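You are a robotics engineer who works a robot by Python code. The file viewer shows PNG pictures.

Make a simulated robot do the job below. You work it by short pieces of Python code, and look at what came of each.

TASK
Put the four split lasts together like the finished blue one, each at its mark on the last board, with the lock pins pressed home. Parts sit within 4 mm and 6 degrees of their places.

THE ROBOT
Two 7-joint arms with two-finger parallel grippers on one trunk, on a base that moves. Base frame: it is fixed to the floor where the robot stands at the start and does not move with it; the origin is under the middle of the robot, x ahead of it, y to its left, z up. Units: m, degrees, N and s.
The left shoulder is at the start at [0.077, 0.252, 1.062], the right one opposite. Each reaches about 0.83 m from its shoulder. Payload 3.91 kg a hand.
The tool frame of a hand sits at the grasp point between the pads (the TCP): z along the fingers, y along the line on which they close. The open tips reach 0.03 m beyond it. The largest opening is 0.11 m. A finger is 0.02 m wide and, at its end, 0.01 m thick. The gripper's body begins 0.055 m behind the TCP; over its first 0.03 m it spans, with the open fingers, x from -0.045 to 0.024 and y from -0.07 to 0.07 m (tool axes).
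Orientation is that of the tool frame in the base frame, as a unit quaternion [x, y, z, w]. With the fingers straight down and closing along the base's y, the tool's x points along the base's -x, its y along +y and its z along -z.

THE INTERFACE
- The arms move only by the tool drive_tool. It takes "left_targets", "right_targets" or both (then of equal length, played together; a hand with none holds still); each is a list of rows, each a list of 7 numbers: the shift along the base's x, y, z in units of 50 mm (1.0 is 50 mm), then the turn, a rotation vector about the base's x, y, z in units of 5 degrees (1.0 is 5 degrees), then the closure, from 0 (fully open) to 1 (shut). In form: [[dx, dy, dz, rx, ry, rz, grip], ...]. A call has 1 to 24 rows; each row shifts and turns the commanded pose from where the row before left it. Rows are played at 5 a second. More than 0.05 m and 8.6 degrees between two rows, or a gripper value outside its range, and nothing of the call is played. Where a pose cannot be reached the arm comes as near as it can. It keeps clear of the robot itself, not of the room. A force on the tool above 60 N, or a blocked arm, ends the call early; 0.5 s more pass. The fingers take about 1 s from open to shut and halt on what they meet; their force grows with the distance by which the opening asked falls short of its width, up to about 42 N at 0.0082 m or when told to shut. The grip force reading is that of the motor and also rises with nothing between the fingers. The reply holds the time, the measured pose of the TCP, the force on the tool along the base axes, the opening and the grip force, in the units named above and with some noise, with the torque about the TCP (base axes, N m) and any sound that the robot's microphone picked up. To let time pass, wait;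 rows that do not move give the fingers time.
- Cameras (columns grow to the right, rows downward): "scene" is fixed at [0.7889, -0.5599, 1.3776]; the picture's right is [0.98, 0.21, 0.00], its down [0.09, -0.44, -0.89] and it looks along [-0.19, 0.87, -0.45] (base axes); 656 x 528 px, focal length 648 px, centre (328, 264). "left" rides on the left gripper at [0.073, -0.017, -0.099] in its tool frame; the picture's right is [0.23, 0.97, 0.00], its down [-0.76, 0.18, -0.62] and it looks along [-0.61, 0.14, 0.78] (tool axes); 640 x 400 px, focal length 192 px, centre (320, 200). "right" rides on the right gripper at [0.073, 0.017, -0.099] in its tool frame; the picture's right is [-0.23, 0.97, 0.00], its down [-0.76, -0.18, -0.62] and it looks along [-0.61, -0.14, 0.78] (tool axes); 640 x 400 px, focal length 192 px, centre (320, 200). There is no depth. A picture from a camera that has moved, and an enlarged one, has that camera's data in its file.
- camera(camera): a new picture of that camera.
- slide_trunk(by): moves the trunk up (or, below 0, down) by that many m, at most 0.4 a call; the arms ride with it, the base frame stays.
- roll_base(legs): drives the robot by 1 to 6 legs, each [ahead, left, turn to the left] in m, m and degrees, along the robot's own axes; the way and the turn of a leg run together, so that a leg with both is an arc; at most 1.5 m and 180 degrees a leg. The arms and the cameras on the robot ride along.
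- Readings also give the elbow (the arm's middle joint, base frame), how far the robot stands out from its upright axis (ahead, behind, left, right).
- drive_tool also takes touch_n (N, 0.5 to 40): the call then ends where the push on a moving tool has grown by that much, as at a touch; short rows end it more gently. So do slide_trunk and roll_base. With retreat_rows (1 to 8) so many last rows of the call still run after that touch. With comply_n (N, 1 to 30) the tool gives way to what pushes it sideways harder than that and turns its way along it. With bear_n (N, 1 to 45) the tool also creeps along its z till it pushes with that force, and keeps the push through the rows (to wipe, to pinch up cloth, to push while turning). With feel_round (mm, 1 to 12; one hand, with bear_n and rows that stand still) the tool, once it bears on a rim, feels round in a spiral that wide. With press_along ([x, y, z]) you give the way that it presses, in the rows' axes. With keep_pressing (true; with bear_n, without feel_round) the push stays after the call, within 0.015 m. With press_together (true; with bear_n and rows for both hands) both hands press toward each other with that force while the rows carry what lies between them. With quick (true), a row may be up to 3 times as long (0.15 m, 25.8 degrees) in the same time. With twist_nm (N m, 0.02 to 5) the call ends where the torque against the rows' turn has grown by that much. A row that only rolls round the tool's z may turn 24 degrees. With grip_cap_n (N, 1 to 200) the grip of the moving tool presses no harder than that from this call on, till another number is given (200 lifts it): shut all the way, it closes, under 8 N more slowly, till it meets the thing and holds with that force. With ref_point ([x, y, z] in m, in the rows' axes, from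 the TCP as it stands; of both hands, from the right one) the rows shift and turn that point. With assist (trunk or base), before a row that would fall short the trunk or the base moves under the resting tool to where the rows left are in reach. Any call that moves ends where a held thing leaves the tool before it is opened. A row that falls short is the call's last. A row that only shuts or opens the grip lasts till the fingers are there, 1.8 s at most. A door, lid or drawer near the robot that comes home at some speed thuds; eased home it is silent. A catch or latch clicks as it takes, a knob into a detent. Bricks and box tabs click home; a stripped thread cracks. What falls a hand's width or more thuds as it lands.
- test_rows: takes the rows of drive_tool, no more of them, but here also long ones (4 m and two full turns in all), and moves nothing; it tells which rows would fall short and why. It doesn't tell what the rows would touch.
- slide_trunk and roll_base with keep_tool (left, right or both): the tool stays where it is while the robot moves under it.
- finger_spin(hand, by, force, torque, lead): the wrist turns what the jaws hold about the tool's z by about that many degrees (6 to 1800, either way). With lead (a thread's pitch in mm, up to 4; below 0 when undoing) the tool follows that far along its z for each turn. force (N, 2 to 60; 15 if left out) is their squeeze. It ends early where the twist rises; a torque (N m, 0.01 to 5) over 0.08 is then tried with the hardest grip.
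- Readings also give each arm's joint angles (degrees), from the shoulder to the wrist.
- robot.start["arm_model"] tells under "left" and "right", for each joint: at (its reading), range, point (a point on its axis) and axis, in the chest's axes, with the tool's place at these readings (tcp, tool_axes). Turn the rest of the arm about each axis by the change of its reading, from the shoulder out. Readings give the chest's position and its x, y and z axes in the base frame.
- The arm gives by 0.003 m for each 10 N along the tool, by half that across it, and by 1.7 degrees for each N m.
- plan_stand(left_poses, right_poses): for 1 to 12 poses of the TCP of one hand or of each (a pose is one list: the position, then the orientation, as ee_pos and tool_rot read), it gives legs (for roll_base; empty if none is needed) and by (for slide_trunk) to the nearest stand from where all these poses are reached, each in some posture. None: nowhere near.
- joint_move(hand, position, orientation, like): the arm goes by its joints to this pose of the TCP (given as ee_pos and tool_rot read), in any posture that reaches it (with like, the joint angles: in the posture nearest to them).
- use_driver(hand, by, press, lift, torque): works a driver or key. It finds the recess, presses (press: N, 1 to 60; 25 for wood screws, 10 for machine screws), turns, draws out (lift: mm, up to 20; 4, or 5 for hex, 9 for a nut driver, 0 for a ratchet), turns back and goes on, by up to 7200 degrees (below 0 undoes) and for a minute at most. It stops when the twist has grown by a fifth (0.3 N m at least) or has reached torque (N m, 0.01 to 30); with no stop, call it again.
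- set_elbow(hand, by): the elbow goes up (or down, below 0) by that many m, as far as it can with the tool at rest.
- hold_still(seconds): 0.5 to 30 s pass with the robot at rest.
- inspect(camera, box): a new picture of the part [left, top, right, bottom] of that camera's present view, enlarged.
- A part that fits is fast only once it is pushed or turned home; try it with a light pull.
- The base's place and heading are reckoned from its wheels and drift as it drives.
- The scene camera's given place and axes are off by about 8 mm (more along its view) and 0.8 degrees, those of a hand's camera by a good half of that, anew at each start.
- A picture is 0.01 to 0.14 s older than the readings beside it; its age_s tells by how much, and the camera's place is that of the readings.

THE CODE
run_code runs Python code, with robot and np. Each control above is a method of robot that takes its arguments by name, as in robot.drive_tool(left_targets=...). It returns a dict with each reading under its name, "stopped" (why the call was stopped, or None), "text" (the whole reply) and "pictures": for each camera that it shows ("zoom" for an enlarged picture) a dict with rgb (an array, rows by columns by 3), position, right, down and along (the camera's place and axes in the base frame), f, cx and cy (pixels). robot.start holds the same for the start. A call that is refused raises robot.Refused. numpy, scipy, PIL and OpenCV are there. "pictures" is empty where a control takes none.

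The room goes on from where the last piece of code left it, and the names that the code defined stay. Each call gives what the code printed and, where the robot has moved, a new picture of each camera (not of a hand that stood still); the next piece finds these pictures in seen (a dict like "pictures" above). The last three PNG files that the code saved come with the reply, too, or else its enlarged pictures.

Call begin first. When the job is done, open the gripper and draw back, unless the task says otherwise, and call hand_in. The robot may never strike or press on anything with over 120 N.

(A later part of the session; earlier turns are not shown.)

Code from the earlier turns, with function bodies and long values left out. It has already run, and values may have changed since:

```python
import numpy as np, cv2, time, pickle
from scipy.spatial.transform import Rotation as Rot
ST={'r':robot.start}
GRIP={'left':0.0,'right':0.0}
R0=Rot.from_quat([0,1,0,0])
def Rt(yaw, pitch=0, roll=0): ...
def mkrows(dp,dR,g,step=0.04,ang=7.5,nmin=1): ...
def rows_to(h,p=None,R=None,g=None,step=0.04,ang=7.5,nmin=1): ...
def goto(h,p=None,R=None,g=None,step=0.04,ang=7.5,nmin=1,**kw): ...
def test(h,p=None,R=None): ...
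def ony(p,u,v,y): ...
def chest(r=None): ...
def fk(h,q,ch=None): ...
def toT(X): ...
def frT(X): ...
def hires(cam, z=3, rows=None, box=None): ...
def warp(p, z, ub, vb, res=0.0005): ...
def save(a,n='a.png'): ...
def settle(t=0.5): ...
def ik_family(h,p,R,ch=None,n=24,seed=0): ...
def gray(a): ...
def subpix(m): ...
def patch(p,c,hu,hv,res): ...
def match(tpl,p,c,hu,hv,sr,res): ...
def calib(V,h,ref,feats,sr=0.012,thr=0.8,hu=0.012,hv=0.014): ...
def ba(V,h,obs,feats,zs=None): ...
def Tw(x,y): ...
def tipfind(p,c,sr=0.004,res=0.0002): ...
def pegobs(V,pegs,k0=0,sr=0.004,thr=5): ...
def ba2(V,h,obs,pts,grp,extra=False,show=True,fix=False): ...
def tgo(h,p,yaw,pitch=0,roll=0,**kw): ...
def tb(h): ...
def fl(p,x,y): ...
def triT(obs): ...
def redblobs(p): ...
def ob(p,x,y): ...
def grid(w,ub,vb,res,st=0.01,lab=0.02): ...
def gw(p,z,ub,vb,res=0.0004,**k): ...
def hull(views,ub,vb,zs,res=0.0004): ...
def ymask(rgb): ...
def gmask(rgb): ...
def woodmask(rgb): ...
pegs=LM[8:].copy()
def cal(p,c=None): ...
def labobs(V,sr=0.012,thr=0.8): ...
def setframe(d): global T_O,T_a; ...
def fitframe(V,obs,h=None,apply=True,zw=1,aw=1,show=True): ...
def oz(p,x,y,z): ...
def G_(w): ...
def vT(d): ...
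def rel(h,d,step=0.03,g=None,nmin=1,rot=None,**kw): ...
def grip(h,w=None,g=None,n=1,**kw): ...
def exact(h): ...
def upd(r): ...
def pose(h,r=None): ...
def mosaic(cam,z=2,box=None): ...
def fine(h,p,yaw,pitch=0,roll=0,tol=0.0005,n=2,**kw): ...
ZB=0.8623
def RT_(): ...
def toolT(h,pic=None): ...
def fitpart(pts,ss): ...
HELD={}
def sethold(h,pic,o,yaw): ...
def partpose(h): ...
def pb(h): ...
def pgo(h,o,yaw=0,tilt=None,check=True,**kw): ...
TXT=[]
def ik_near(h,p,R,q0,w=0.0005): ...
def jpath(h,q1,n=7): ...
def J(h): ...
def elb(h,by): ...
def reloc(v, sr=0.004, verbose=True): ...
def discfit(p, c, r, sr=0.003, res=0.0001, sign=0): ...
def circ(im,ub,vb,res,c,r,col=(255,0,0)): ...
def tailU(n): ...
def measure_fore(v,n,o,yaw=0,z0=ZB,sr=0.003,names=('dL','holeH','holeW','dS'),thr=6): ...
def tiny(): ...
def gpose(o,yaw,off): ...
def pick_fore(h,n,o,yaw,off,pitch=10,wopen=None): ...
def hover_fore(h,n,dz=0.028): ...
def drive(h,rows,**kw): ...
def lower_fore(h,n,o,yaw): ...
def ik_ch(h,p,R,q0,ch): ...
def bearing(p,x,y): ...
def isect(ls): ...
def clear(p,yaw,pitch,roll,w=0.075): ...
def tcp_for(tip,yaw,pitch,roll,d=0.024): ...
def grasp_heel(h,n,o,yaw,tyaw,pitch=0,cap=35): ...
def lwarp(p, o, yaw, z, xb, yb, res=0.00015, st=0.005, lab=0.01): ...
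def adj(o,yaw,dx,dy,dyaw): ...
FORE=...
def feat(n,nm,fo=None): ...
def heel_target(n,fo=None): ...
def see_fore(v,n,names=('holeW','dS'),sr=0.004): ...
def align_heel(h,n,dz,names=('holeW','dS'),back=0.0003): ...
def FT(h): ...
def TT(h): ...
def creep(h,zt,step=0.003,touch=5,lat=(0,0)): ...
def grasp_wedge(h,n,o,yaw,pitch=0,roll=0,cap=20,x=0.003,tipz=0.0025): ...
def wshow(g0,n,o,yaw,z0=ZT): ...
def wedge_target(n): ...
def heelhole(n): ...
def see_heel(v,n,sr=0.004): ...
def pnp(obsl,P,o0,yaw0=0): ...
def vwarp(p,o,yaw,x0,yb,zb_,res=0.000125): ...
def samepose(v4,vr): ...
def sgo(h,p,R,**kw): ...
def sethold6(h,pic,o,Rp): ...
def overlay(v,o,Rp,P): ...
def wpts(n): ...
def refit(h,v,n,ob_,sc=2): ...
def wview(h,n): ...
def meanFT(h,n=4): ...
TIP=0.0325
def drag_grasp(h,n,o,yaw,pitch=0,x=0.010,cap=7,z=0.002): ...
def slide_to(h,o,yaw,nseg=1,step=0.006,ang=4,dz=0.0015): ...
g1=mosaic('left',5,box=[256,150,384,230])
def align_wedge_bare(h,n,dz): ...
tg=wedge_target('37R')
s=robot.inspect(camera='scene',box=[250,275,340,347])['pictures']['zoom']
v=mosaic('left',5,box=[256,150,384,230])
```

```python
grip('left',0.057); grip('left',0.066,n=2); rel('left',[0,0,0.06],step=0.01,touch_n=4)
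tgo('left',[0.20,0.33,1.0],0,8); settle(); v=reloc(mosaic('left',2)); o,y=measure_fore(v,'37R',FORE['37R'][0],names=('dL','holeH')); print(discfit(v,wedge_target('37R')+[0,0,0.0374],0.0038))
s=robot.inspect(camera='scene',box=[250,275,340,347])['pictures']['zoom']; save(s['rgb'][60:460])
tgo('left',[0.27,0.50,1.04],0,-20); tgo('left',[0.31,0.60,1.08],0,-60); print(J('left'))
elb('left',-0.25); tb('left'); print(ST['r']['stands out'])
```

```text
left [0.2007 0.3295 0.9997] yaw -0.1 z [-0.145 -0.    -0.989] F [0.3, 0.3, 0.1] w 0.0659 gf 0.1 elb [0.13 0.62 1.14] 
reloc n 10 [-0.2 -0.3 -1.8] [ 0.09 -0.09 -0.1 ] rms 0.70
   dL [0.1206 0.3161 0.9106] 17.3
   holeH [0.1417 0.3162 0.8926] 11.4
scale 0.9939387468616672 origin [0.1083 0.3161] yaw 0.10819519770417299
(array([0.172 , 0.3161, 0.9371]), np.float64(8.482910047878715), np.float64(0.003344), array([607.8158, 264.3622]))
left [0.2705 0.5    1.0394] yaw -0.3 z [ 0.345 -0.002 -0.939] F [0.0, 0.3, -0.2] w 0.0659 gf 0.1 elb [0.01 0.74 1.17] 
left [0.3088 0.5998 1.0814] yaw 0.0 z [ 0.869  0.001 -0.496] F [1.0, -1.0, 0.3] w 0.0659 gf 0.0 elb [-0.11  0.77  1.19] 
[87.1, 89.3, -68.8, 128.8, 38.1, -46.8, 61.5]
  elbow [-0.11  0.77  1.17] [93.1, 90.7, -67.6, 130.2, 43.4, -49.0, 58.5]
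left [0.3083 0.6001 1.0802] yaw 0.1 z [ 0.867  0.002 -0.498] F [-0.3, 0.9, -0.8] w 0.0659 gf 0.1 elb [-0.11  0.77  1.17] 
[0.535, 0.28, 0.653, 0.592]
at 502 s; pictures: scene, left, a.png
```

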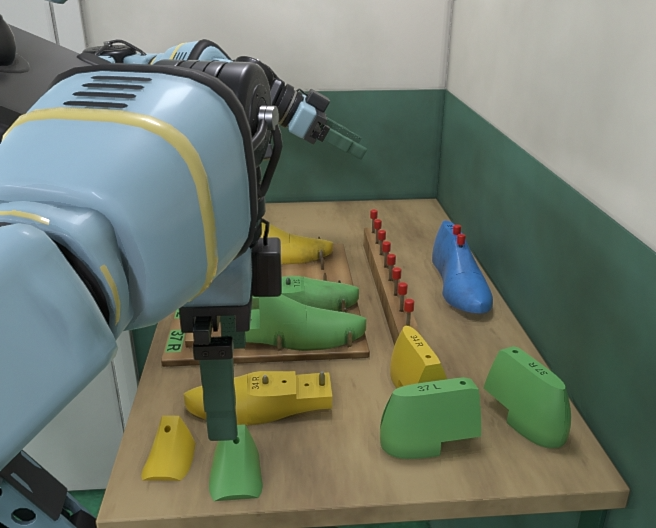

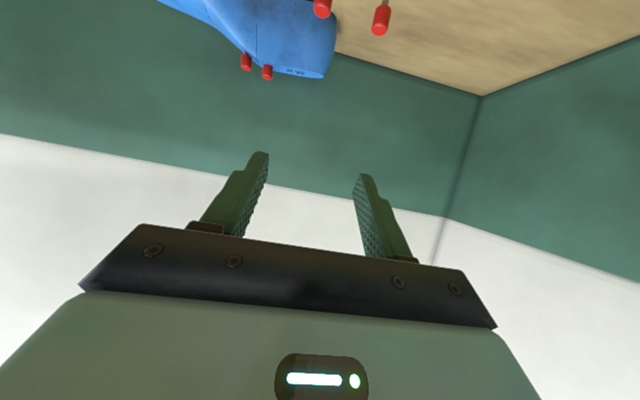

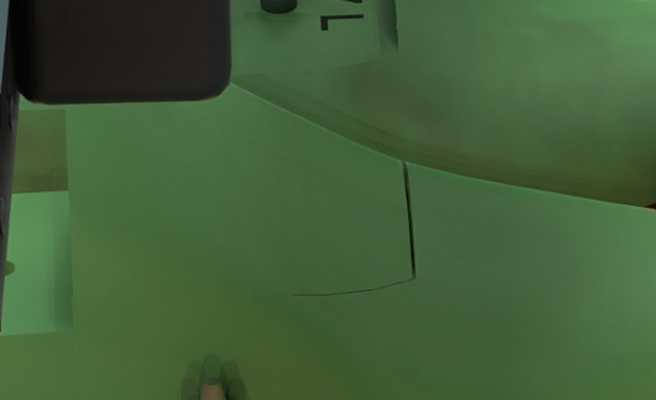

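```python
tgo('left',[0.40,0.52,1.12],0,-60); print(J('left'))
for i in range(3): elb('left',-0.15)
tb('left'); print(ST['r']['stands out'])
```

```text
left [0.4002 0.5189 1.122 ] yaw 0.2 z [ 0.865  0.003 -0.501] F [0.8, 0.4, -0.8] w 0.0659 gf 0.0 elb [0.02 0.73 1.15] 
[98.2, 65.0, -64.9, 116.5, 42.0, -65.1, 56.1]
  elbow [0.06 0.64 1.  ] [64.6, 38.5, -13.4, 116.6, 29.8, -86.4, 26.5]
  elbow [0.06 0.62 0.98] [63.4, 34.0, -8.6, 116.6, 27.3, -88.7, 21.4]
  elbow [0.07 0.6  0.97] [63.1, 28.0, -3.9, 116.6, 23.2, -92.0, 15.2]
left [0.4005 0.5268 1.1294] yaw 0.7 z [ 0.871  0.017 -0.49 ] F [0.3, 0.3, -0.5] w 0.0659 gf 0.1 elb [0.07 0.6  0.97] stopped (left hand): the arm was blocked (forearm on something outside); the commanded pose is now the measured one
[0.627, 0.28, 0.478, 0.592]
at 507 s; hardest press of base, trunk or arm so far: 37 N; pictures: scene, left
```

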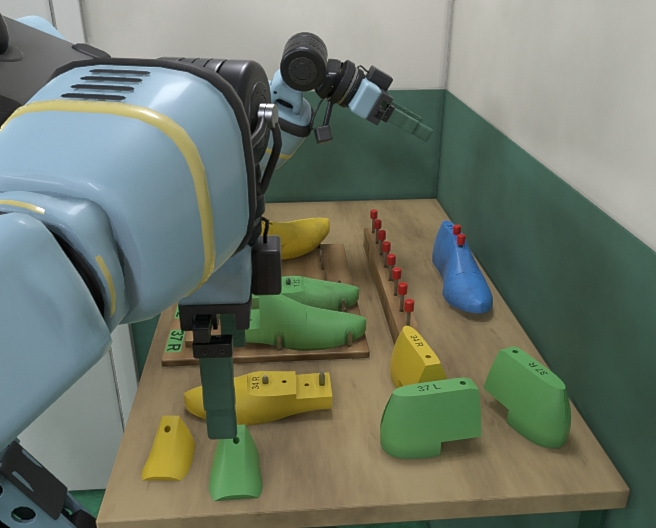

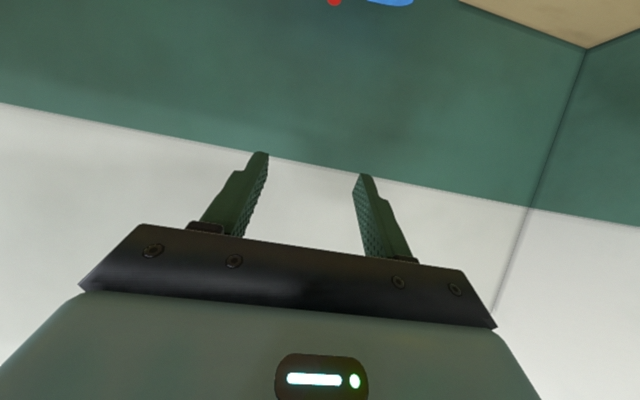

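```python
print(ST['r']['text'])
s=robot.inspect(camera='scene',box=[230,160,370,272])['pictures']['zoom']; save(s['rgb'],'a.png')
s=robot.inspect(camera='scene',box=[150,190,290,302])['pictures']['zoom']; save(s['rgb'],'b.png')
```

```text
time_s: 507.4
left_ee_pos: [0.6935, 0.4757, 1.1249]
left_tool_rot: [-0.126, 0.854, 0.08, 0.498]
left_contact_force: [0.3, 0.3, -0.5]
left_torque: [-0.01, 0.01, -0.02]
left_gripper_width: 0.0659
left_gripper_force: 0.1
left_joint angles: [63.1, 28.0, -3.9, 116.6, 23.2, -92.0, 15.2]
left_elbow: [0.3591, 0.4483, 0.967]
left hand out of reach, approached as far as the arm can: row 1
right_ee_pos: [0.6158, -0.1559, 1.0805]
right_tool_rot: [-0.138, 0.99, 0.0, -0.002]
right_contact_force: [0.9, -0.1, -0.6]
right_torque: [0.01, 0.01, 0.02]
right_gripper_width: 0.1103
right_gripper_force: 0.2
right_joint angles: [128.2, 60.8, -86.1, 133.5, 107.5, -97.2, 74.4]
right_elbow: [0.5861, -0.4573, 1.2248]
the left forearm leant on something, up to 39 N
trunk travel left (down, up): [-0.433, 0.081]
robot x, y, heading: [0.2164, -0.0193, 16.3]
stands out: [0.627, 0.28, 0.478, 0.592]
chest position: [0.2509, -0.008, 1.1806]
chest axes: [[0.8839, 0.2546, -0.3922], [-0.2768, 0.9609, 0.0], [0.3769, 0.1086, 0.9199]]
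hardest press of base, trunk or arm so far: 37 N
stops so far: 2
stopped (left hand): the arm was blocked (forearm on something outside); the commanded pose is now the measured one
at 507 s; hardest press of base, trunk or arm so far: 37 N; pictures: a.png, b.png
```

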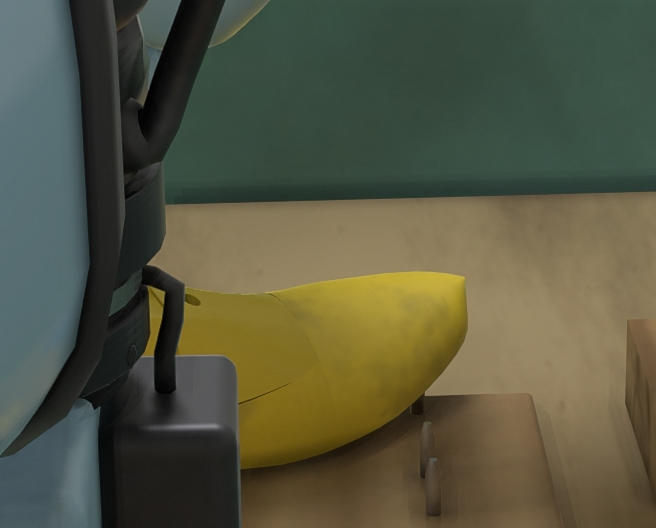

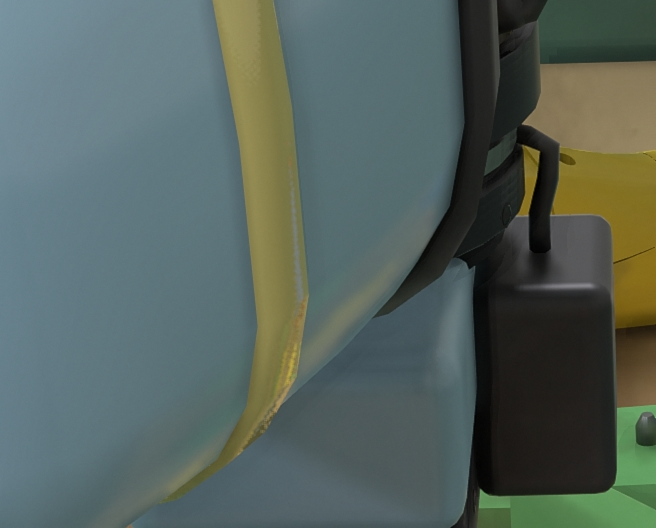

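```python
def elb(h,by):
    r=upd(robot.set_elbow(hand=h,by=by)); print('  elbow',toT(r[h+'_elbow']).round(3),J(h),r['stopped'],[l for l in r['text'].split('\n') if 'leant' in l or 'sound' in l or 'thud' in l]); return r
ims=[]
for by in (0.006,0.008,0.01):
    r=elb('left',by); ims.append(robot.inspect(camera='scene',box=[250,180,350,272])['pictures']['zoom']['rgb'][::2,::2])
    if r['stopped']: break
save(np.hstack(ims))
```

```text
elbow [0.067 0.607 0.979] [63.2, 30.6, -5.9, 116.5, 24.8, -90.8, 17.8] None []
  elbow [0.064 0.619 0.986] [63.7, 33.5, -8.2, 116.5, 26.4, -89.4, 20.7] None []
  elbow [0.061 0.632 0.992] [64.1, 36.4, -10.7, 116.5, 28.1, -87.8, 23.5] None []
at 510 s; hardest press of base, trunk or arm so far: 37 N; pictures: scene, a.png
```

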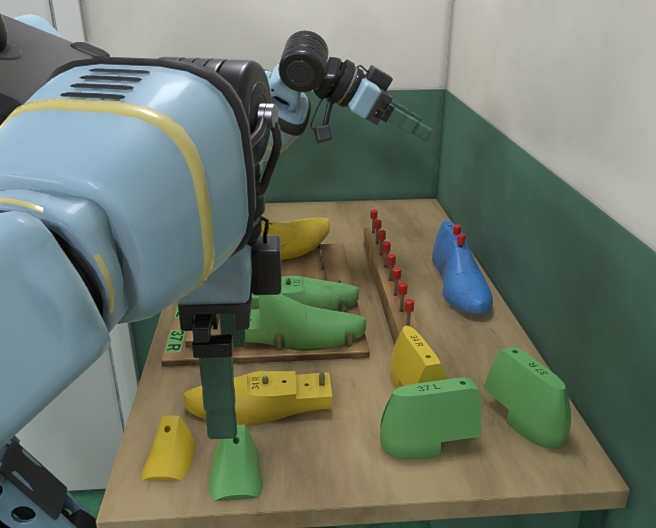

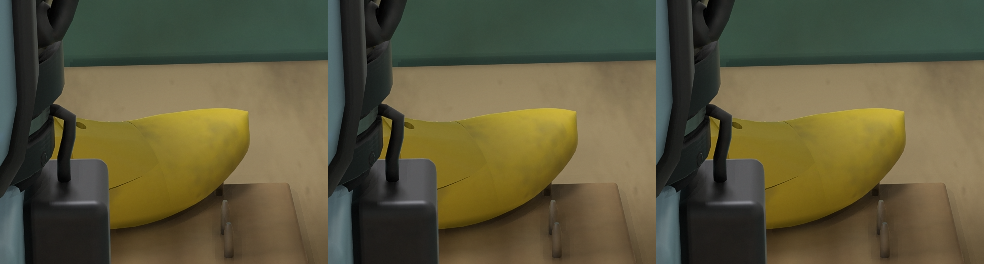

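```python
elb('left',0.04); elb('left',0.12)
tgo('left',[0.30,0.56,1.07],0,-25); tgo('left',[0.17,0.58,1.03],0,5,g=G_(0.11)); settle(); print(J('left'))
M1=mosaic('left',2); save(M1['rgb'][:560])
```

```text
elbow [0.045 0.677 1.036] [68.3, 47.1, -21.3, 116.5, 33.6, -81.8, 33.8] None []
  elbow [0.019 0.733 1.15 ] [99.2, 65.8, -65.3, 116.5, 42.1, -65.1, 55.7] None []
  > ['hardest press of base, trunk or arm so far: 37 N', 'stops so far: 2']
left [0.3014 0.5611 1.0718] yaw 0.0 z [ 0.428 -0.005 -0.904] F [0.1, -0.2, 0.7] w 0.0659 gf 0.0 elb [-0.01  0.75  1.17] 
  > ['hardest press of base, trunk or arm so far: 37 N', 'stops so far: 2']
left [0.1684 0.5804 1.0279] yaw 0.0 z [-0.091  0.001 -0.996] F [0.9, -0.5, 0.2] w 0.11 gf 0.0 elb [-0.06  0.76  1.17] 
[94.3, 79.7, -65.4, 122.3, 95.0, -101.8, 43.1]
at 516 s; hardest press of base, trunk or arm so far: 37 N; pictures: scene, left, a.png
```

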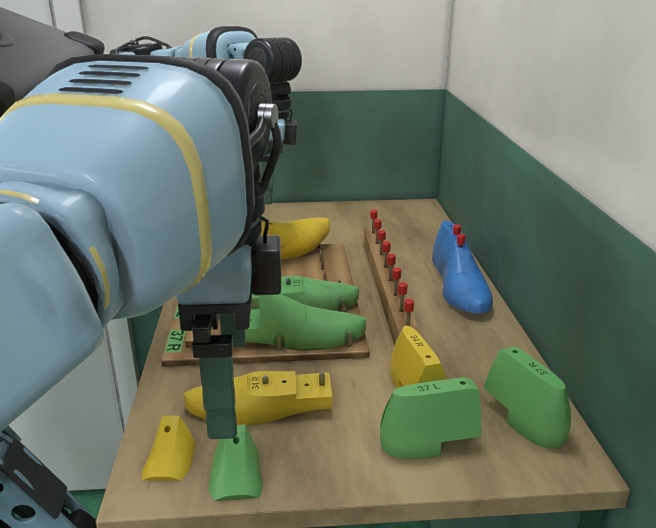

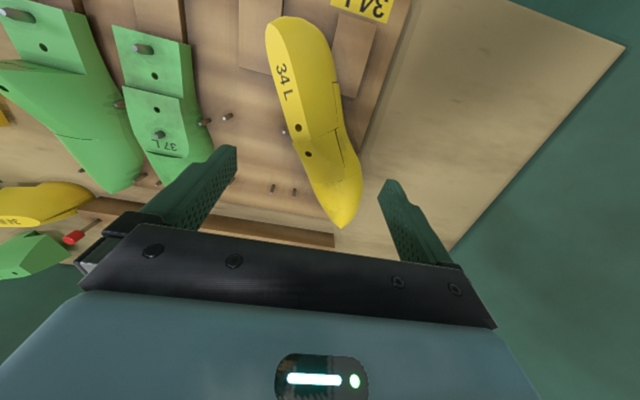

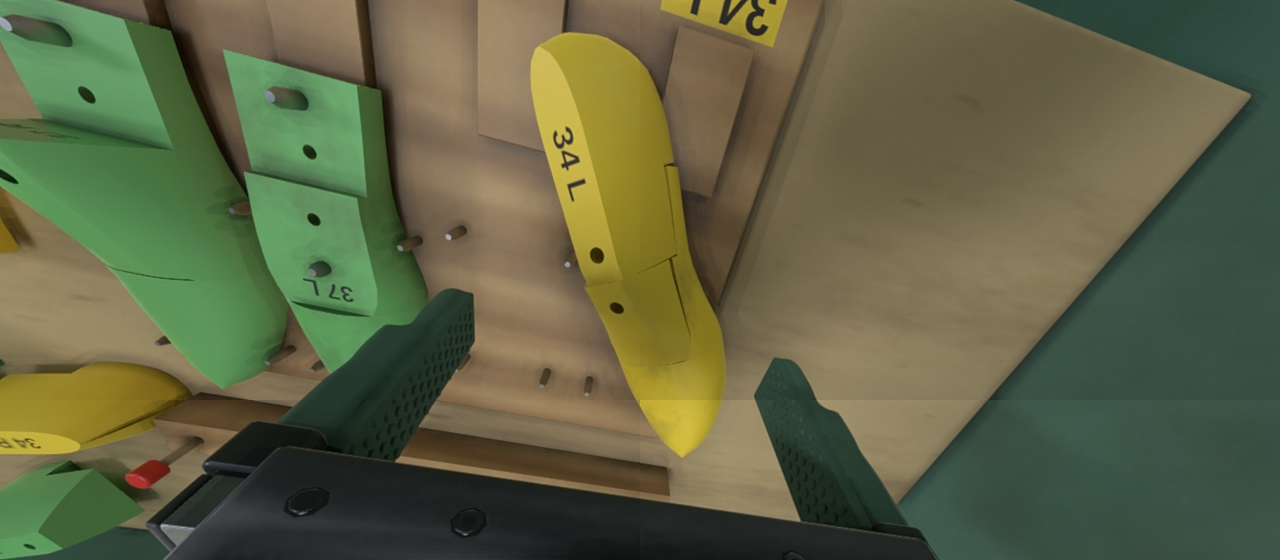

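```python
def drive(h,rows,**kw):
    r=None
    for i in range(0,len(rows),24):
        r=upd(robot.drive_tool(**{h+'_targets':rows[i:i+24]},**kw)); TXT.append(r['text'])
        GRIP[h]=rows[i:i+24][-1][6]
        extra=[l for l in r['text'].split('\n') if not l.startswith(('time_s','left_','right_','trunk tr','robot x','stands out','chest ','left joints allow','right joints allow','stopped in','hardest press','stops so far'))]
        if extra: print('  >',extra)
        if r['stopped']: print('STOPPED',r['stopped'][:75]); break
    return r
M1r=reloc(M1); M1z=samepose(mosaic('left',4,box=[200,0,360,300]),M1r); print(M1z['rgb'].shape)
tgo('left',[0.16,0.62,1.01],-75,0); settle(); M2r=reloc(mosaic('left',2)); M2z=samepose(mosaic('left',4,box=[160,50,480,250]),M2r)
save(M1z['rgb'][:1000],'a.png'); save(M2z['rgb'],'b.png')
```

```text
reloc n 6 [ 1.7  0.2 -1.2] [ 0.08  0.12 -0.2 ] rms 0.42
(1200, 640, 3)
left [0.1608 0.62   1.0114] yaw -75.3 z [-0.001 -0.002 -1.   ] F [-0.7, -0.5, -0.3] w 0.11 gf 0.1 elb [-0.11  0.77  1.19] 
reloc n 8 [ 1.5 -1.9 -0.5] [ 0.09  0.42 -0.1 ] rms 0.18
at 519 s; hardest press of base, trunk or arm so far: 37 N; pictures: scene, left, a.png, b.png
```

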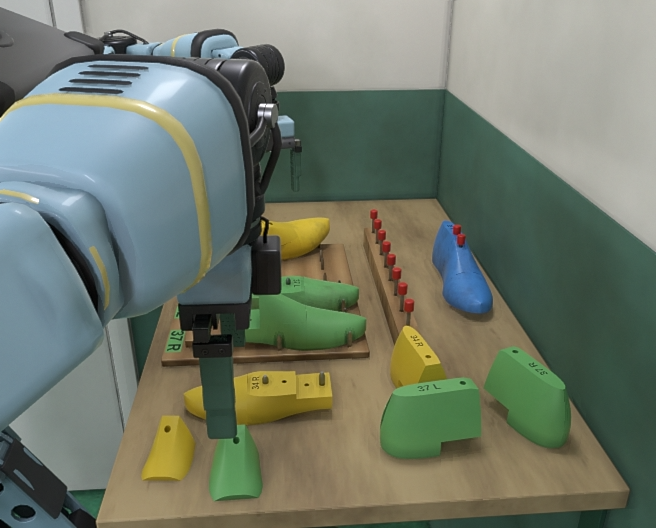

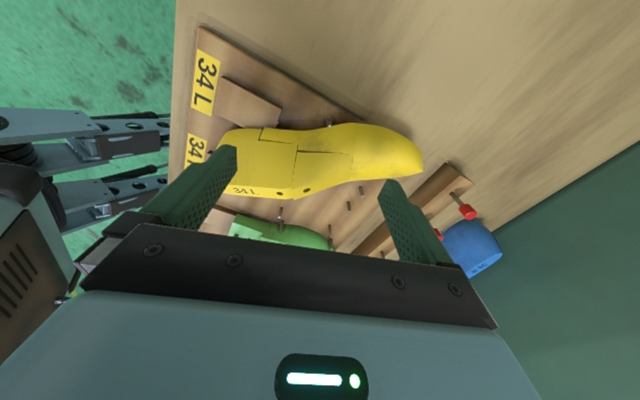

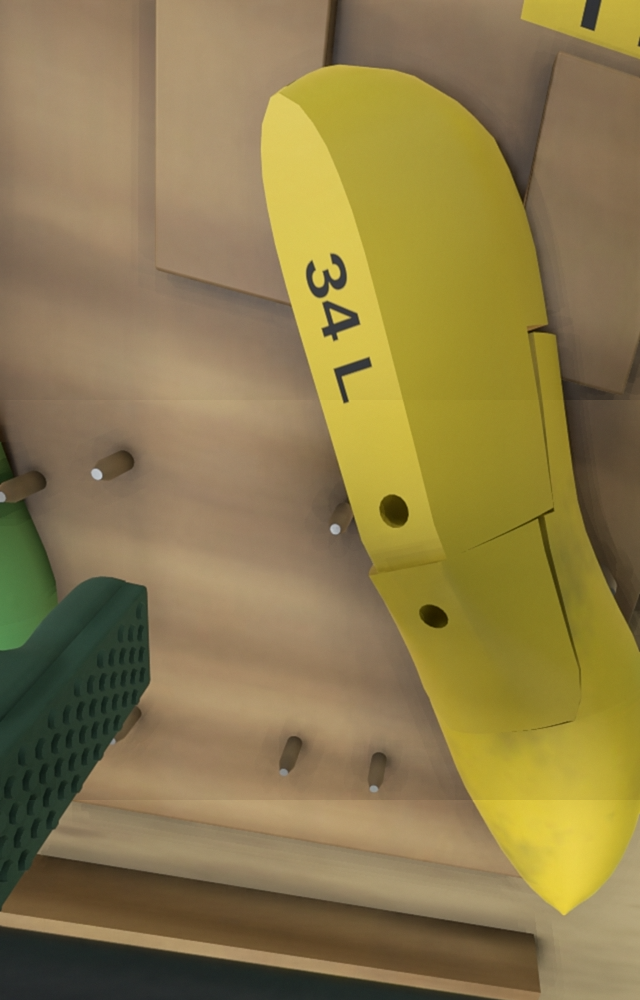

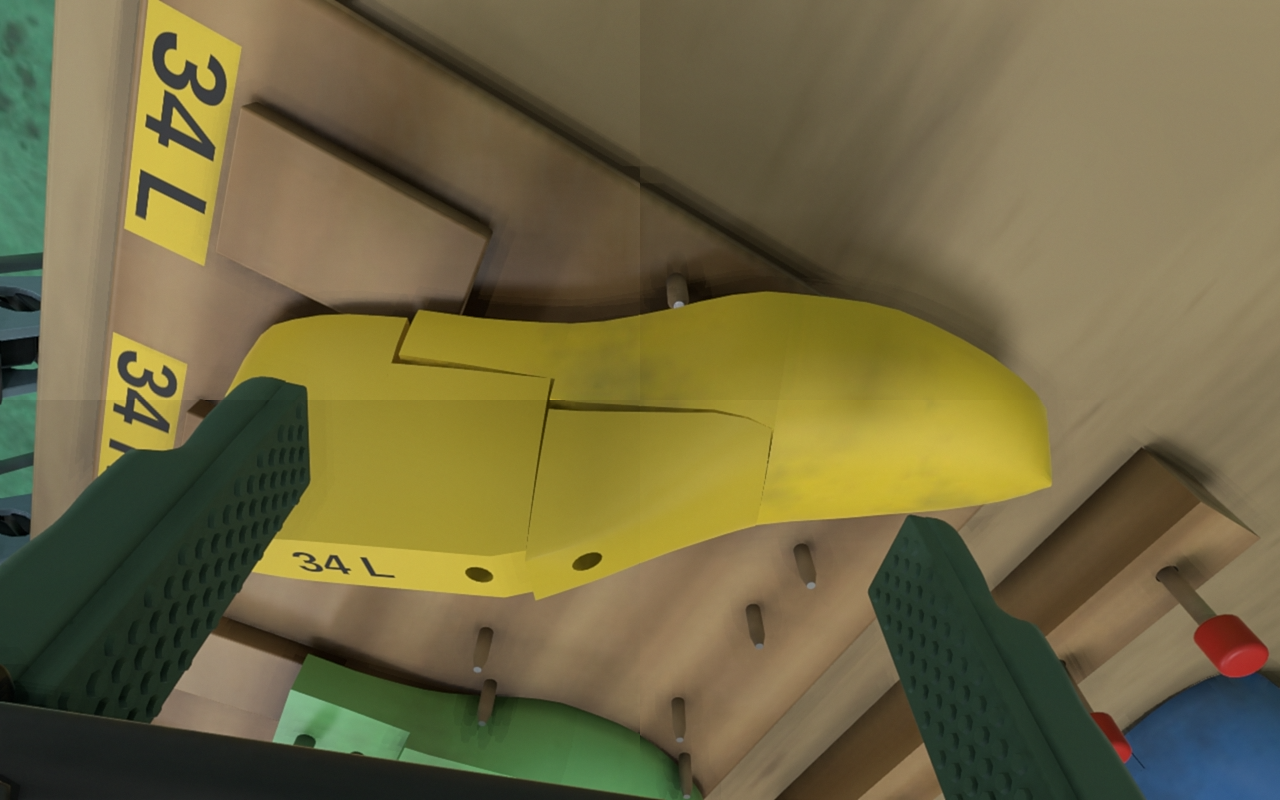

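```python
PL=dict(tail=(0,0.025,0.0279),step=(0.0438,0.0216,0.0342),front=(0.1035,0.0202,0.0342),toe=(0.1835,0,0.0235),hH=(0.0304,0,0.0772),hW=(0.0586,0,0.0682))
PL={a:np.array(b) for a,b in PL.items()}
o1=dict(tail=(531,332),step=(549,515),front=(577,720),toe=(564,914),hH=(394,511),hW=(433,616)); o2_=dict(tail=(399,356),step=(551,400),front=(773,429),toe=(1051,486),hH=(479,574.5),hW=(587,561.5))
X_={a:triT([ob(M1z,*o1[a]),ob(M2z,*o2_[a])]) for a in o1}
A_=np.array([X_[a][0] for a in PL]);B_=np.array([PL[a] for a in PL])
Rl,_=Rot.align_vectors(A_-A_.mean(0),B_-B_.mean(0),weights=[1,1,1,1,.5,.5]); ol=A_.mean(0)-Rl.apply(B_.mean(0))
print(ol,Rl.as_euler('ZYX',degrees=True))
for a in PL: print(a,X_[a],((Rl.inv().apply(X_[a][0]-ol)-PL[a])*1000).round(1))
# finger tips for a waist grasp
for s in (0.035,0.048):
  for zt_ in (0.014,0.018):
    print(s,zt_,[ (ol+Rl.apply([s+dx,y,zt_])).round(3) for dx in (-0.01,0.01) for y in (-0.045,0.041)])
print(pegs[12:])
tiny()
```

```text
[0.1187 0.5781 0.8642] [25.5193 -9.0179 20.6206]
tail (array([0.1076, 0.5877, 0.8969]), array([0.1, 0.1])) [-0.7 -0.7 -1.5]
step (array([0.1477, 0.6023, 0.9112]), array([0.4, 0.4])) [-0.2  1.5  0.6]
front (array([0.2016, 0.626 , 0.9195]), array([0., 0.])) [-0.5  0.8  0.3]
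toe (array([0.2827, 0.6468, 0.9141]), array([0., 0.])) [-0.2 -0.5 -0.3]
hH (array([0.1484, 0.562 , 0.9412]), array([0., 0.])) [1.3 0.2 0.7]
hW (array([0.173 , 0.576 , 0.9362]), array([0., 0.])) [ 0.2 -1.2  0.2]
0.035 0.014 [array([0.162, 0.546, 0.865]), array([0.123, 0.617, 0.895]), array([0.179, 0.555, 0.869]), array([0.14 , 0.626, 0.898])]
0.035 0.018 [array([0.162, 0.545, 0.869]), array([0.123, 0.616, 0.899]), array([0.179, 0.553, 0.872]), array([0.141, 0.624, 0.902])]
0.048 0.014 [array([0.173, 0.552, 0.867]), array([0.134, 0.623, 0.897]), array([0.191, 0.56 , 0.871]), array([0.152, 0.631, 0.9  ])]
0.048 0.018 [array([0.173, 0.55 , 0.871]), array([0.134, 0.621, 0.901]), array([0.191, 0.559, 0.874]), array([0.152, 0.63 , 0.904])]
[[0.1711 0.563  0.885 ]
 [0.1709 0.6333 0.885 ]
 [0.2619 0.5702 0.885 ]
 [0.2623 0.6313 0.885 ]]
at 519 s; hardest press of base, trunk or arm so far: 37 N; pictures: z.png
```

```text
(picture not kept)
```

```python
def peg_clear(o,Rp,s,yc,zt_,w):
    out=[]
    for sg in (-1,1):
        P=np.array([[s+dx,yc+sg*(w/2+dy),zt_+dz] for dx in np.linspace(-0.01,0.01,5) for dy in (0,0.005,0.010) for dz in np.linspace(0,0.02,5)])
        X=o+Rp.apply(P); best=9
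        for c in pegs:
            d=np.hypot(np.linalg.norm(X[:,:2]-c[:2],axis=1),np.clip(X[:,2]-c[2],0,None)).min()-0.003; best=min(best,d)
        out+=[round(best*1000,1),round((X[:,2].min()-ZB)*1000,1)]
    return out
for s in (0.058,0.062,0.066,0.07):
    for w in (0.072,0.062): print(s,w,peg_clear(ol,Rl,s,-0.003,0.013,w))
print('target',[(s,peg_clear(np.array([0.1027,0.6009,ZB]),Rot.identity(),s,-0.003,0.013,0.064)) for s in (0.045,0.05,0.054)])
tiny()
```

```text
0.058 0.072 [np.float64(5.3), np.float64(4.4), np.float64(12.3), np.float64(32.9)]
0.058 0.062 [np.float64(3.1), np.float64(6.1), np.float64(11.7), np.float64(31.1)]
0.062 0.072 [np.float64(8.8), np.float64(5.0), np.float64(11.4), np.float64(33.5)]
0.062 0.062 [np.float64(6.7), np.float64(6.7), np.float64(10.8), np.float64(31.8)]
0.066 0.072 [np.float64(12.4), np.float64(5.6), np.float64(11.5), np.float64(34.1)]
0.066 0.062 [np.float64(10.5), np.float64(7.3), np.float64(10.9), np.float64(32.4)]
0.07 0.072 [np.float64(16.1), np.float64(6.2), np.float64(11.4), np.float64(34.8)]
0.07 0.062 [np.float64(14.2), np.float64(8.0), np.float64(10.9), np.float64(33.0)]
target [(0.045, [np.float64(10.6), np.float64(13.0), np.float64(10.3), np.float64(13.0)]), (0.05, [np.float64(5.7), np.float64(13.0), np.float64(5.3), np.float64(13.0)]), (0.054, [np.float64(1.9), np.float64(13.0), np.float64(1.5), np.float64(13.0)])]
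at 519 s; hardest press of base, trunk or arm so far: 37 N; pictures: z.png
```

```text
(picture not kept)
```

```python
olc=ol-[0.0015,-0.0005,-0.0008]; off=np.array([0.059,-0.003,0.0135+TIP]); Rg=Rl*R0; pg=olc+Rl.apply(off); up=Rl.apply([0,0,1])
tgo('left',[0.165,0.58,1.02],-10,0,g=G_(0.072)); sgo('left',pg+up*0.085,Rg); sgo('left',pg+up*0.07,Rg); print(J('left'))
r=goto('left',frT(pg),step=0.003,touch_n=2.5); tb('left')
if not r['stopped']:
    ga=mosaic('left',2)
    grip('left',0.064); grip('left',g=1.0,grip_cap_n=15); grip('left',g=1.0,n=2); tb('left'); grip('left',g=1.0,grip_cap_n=200,n=3); tb('left')
    g0=mosaic('left',2); save(np.hstack([ga['rgb'][:560,400:900],g0['rgb'][:560,400:900]]))
else: tiny()
```

```text
left [0.1651 0.5791 1.0203] yaw -10.2 z [ 0.002  0.002 -1.   ] F [-0.3, -0.2, 0.2] w 0.0726 gf 0.0 elb [-0.08  0.77  1.17] 
left [0.1738 0.5514 0.993 ] yaw 28.9 z [-0.021  0.379 -0.925] F [-0.4, -0.8, 0.1] w 0.0726 gf 0.0 elb [0.01 0.73 1.15] 
left [0.173  0.5575 0.9809] yaw 28.7 z [-0.021  0.378 -0.925] F [-0.3, 0.1, 0.4] w 0.0726 gf 0.0 elb [-0.    0.74  1.15] 
[94.4, 68.3, -77.3, 129.6, 72.9, -111.4, 85.8]
left [0.1717 0.5829 0.9163] yaw 28.7 z [-0.022  0.378 -0.926] F [-0.3, -0.2, 0.8] w 0.0726 gf 0.1 elb [-0.02  0.75  1.14] 
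left [0.1717 0.5824 0.9165] yaw 28.7 z [-0.021  0.378 -0.926] F [-0.5, 0.4, -0.1] w 0.0587 gf 12.6 elb [-0.02  0.75  1.14] 
left [0.1721 0.5825 0.9167] yaw 28.9 z [-0.023  0.379 -0.925] F [-0.4, 0.9, 0.1] w 0.0582 gf 39.9 elb [-0.02  0.74  1.14]
at 533 s; hardest press of base, trunk or arm so far: 37 N; pictures: scene, left, a.png
```

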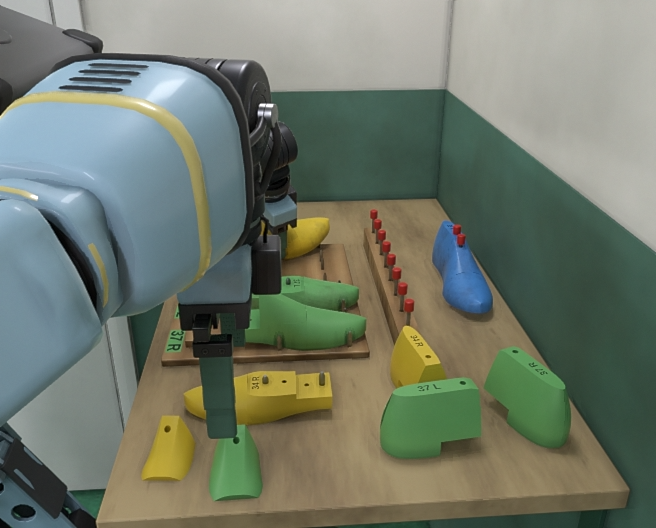

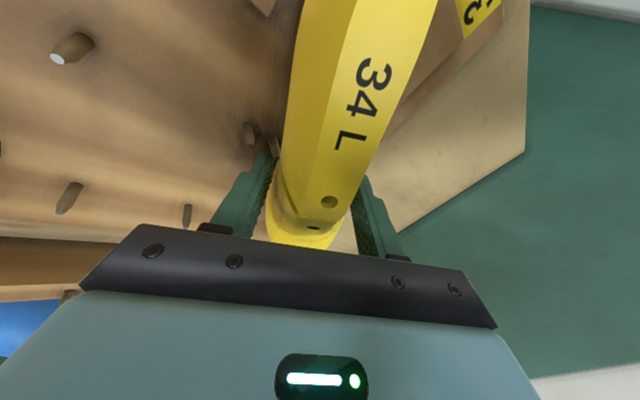

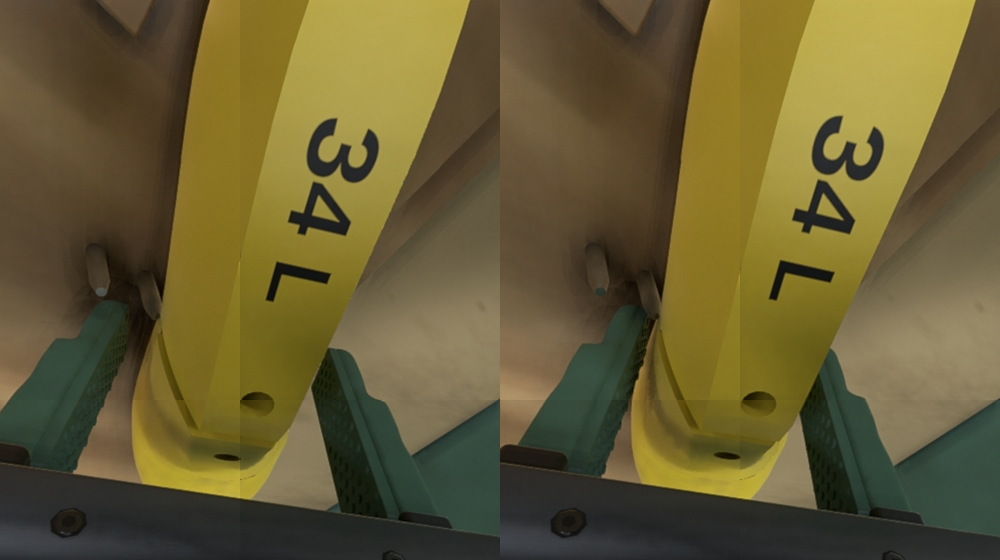

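```python
sethold6('left',g0,olc,Rl); ims=[g0['rgb'][:560,400:900]]
for dz in (0.004,0.006):
    rel('left',[0,0,dz],step=0.001); settle(); tb('left'); print(FT('left'),TT('left')); ims.append(mosaic('left',2)['rgb'][:560,400:900])
save(np.hstack(ims))
```

```text
tcp in part [ 0.0588 -0.0032  0.0477] [0.0093 0.2214 0.0359]
left [0.1729 0.5826 0.9183] yaw 28.9 z [-0.024  0.378 -0.926] F [0.3, 0.0, -2.5] w 0.0582 gf 40.9 elb [-0.02  0.74  1.14] 
[ 0.3 -0.1 -2.5] [-0.09  0.08 -0.02]
left [0.173  0.5823 0.9247] yaw 28.9 z [-0.022  0.378 -0.926] F [0.4, 0.5, -4.4] w 0.0582 gf 40.8 elb [-0.02  0.75  1.14] 
[ 0.5  0.4 -4.4] [-0.04 -0.01 -0.02]
at 536 s; hardest press of base, trunk or arm so far: 37 N; pictures: scene, left, a.png
```

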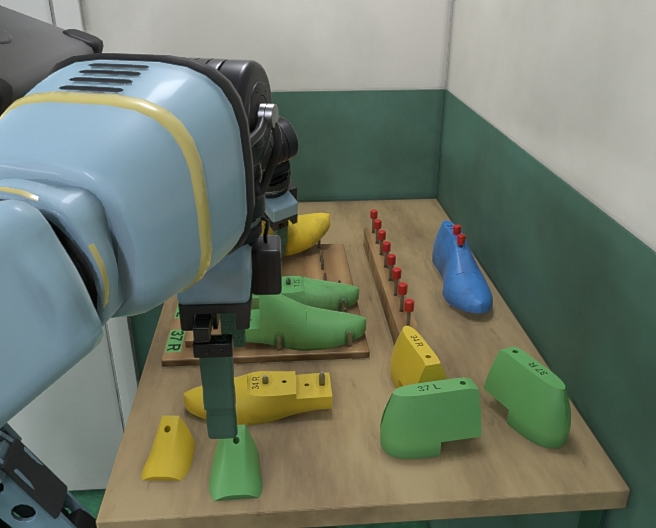

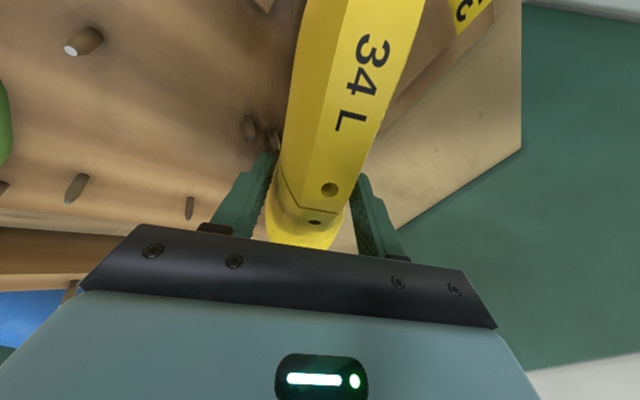

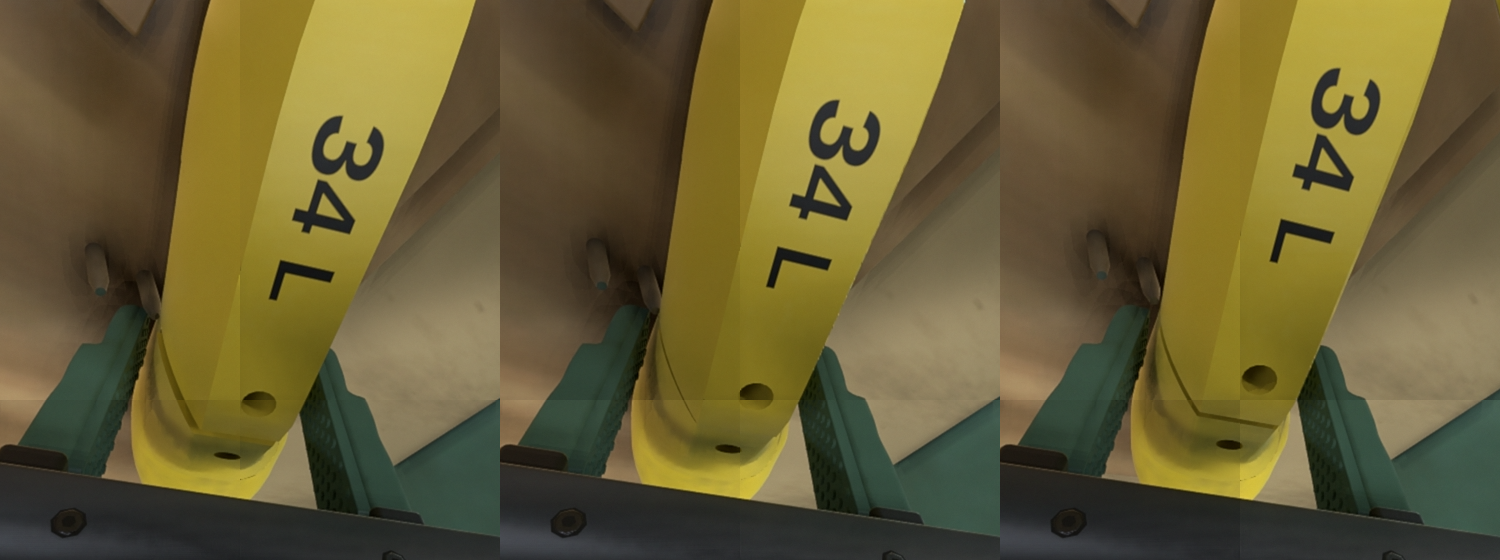

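```python
ims=[ims[-1]]
for dz in (0.004,0.004):
    rel('left',[0,0,dz],step=0.001); settle(); tb('left'); print(meanFT('left',2)); ims.append(mosaic('left',2)['rgb'][:560,400:900])
save(np.hstack(ims))
```

```text
left [0.1719 0.5819 0.9295] yaw 28.9 z [-0.023  0.377 -0.926] F [0.1, 0.4, -4.5] w 0.0582 gf 40.2 elb [-0.02  0.74  1.14] 
(array([ 0.3 ,  0.55, -4.5 ]), array([-0.02 ,  0.045, -0.005]))
left [0.1722 0.582  0.9346] yaw 29.0 z [-0.022  0.378 -0.925] F [1.1, -0.1, -4.2] w 0.0582 gf 40.5 elb [-0.02  0.75  1.14] 
(array([-0.2 , -0.2 , -4.35]), array([-0.075,  0.025, -0.01 ]))
at 541 s; hardest press of base, trunk or arm so far: 37 N; pictures: scene, left, a.png
```

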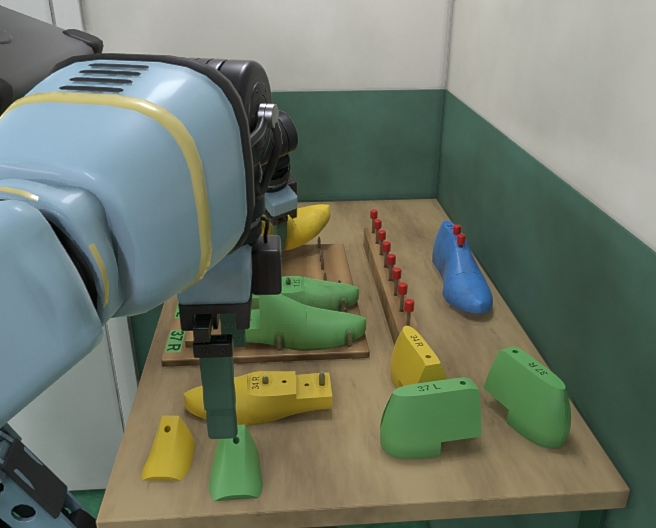

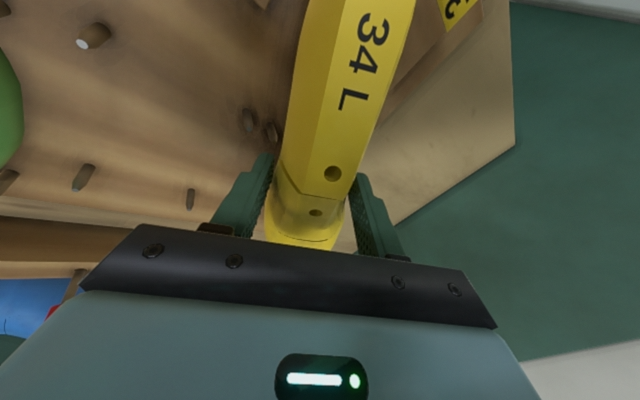

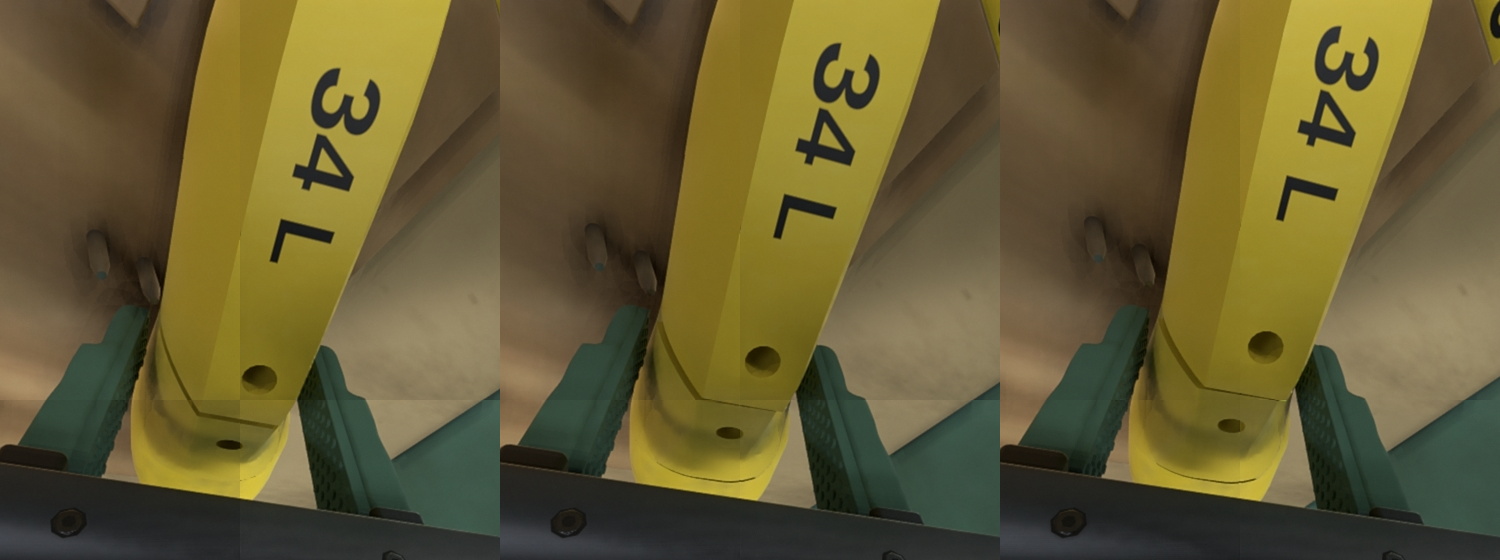

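```python
CL=np.array([0.068,-0.003,0.016])
def Cnow():
    o,Rp=partpose('left'); return o+Rp.apply(CL),Rp.as_euler('ZYX',degrees=True)
def Cgo(C,yaw,pitch,roll,step=0.002,ang=1.5,touch=7):
    Rp=Rot.from_euler('ZYX',[yaw,pitch,roll],degrees=True); o=np.array(C)-Rp.apply(CL)
    r=goto('left',frT(o+Rp.apply(HELD['left'][0])),RT_()*Rp*HELD['left'][1],step=step,ang=ang,touch_n=touch); settle()
    print(*Cnow(),'F',FT('left'),'T',TT('left'),ST['r']['left_gripper_width'],'elb',toT(ST['r']['left_elbow']).round(2)); return not r['stopped']
def snap(): return robot.camera(camera='left')['pictures']['left']['rgb'][:270,160:480]
def ssnap(): return cv2.resize(robot.inspect(camera='scene',box=[245,180,345,265])['pictures']['zoom']['rgb'],(320,258))
C,e=Cnow(); print(C,e); ims=[];sm=[]
for ro in (13,6,0):
    ok=Cgo([C[0],C[1]+(20.6-ro)*0.0002,0.904],e[0],e[1],ro); ims.append(snap()); sm.append(ssnap())
    if not ok: break
save(np.vstack([np.hstack(ims),np.hstack(sm)]))
```

```text
[0.1799 0.5983 0.9065] [25.5784 -8.9996 20.4988]
[0.1808 0.5991 0.905 ] [25.8251 -9.2048 12.9881] F [-0.3  0.8 -3.2] T [-0.03  0.08  0.02] 0.0582 elb [-0.05  0.75  1.15]
[0.1791 0.6012 0.9024] [25.3242 -8.9902  6.064 ] F [-0.9 -1.7 -3.6] T [-0.08  0.07  0.08] 0.0579 elb [-0.08  0.77  1.17]
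[0.1801 0.6039 0.905 ] [25.8037 -9.0962 -0.0352] F [ 0.3 -0.6 -5. ] T [-0.01  0.09  0.04] 0.0579 elb [-0.1   0.77  1.17]
at 547 s; hardest press of base, trunk or arm so far: 37 N; pictures: scene, left, a.png
```

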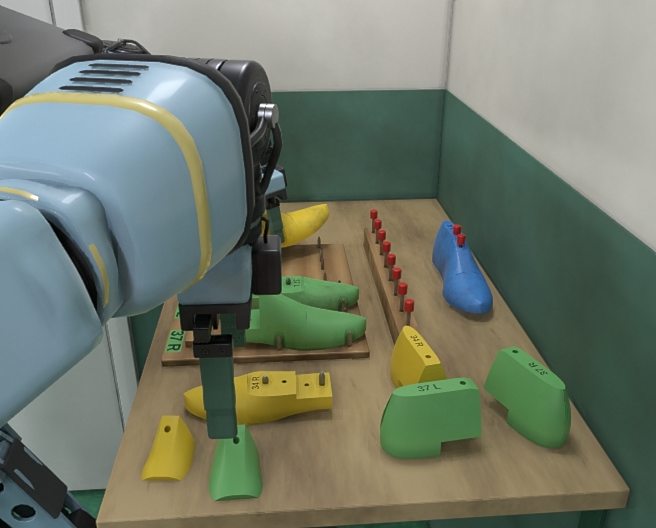

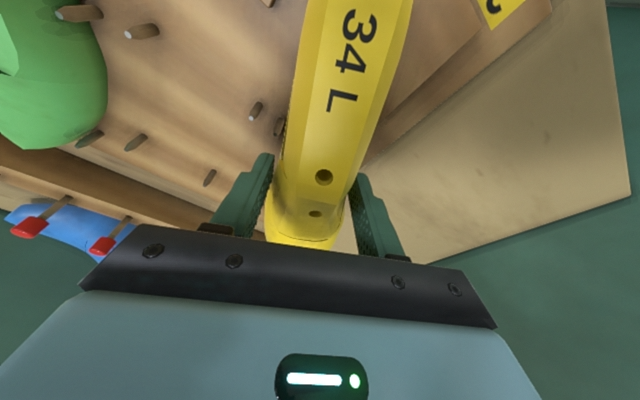

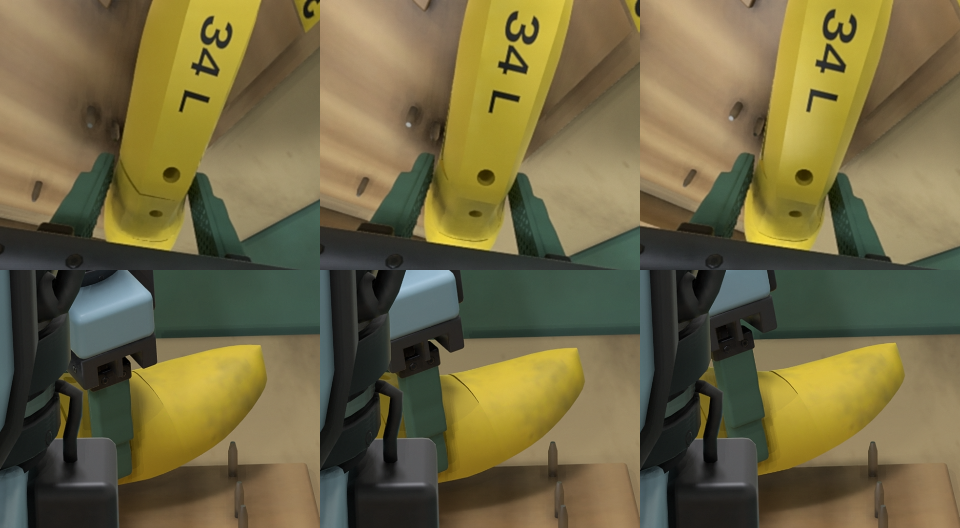

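```python
import inspect as _i
a=robot.camera(camera='scene')['pictures']['scene']['rgb']; save(a,'a.png')
a=robot.inspect(camera='scene',box=[235,170,365,275])['pictures']['zoom']['rgb']; save(a,'b.png')
m=mosaic('left',2); save(m['rgb'],'c.png')
print(Cnow(),FT('left'))
```

```text
(array([0.18  , 0.6038, 0.9049]), array([25.7842, -9.0967, -0.0274])) [ 0.3 -0.6 -5. ]
at 547 s; hardest press of base, trunk or arm so far: 37 N; pictures: a.png, b.png, c.png
```

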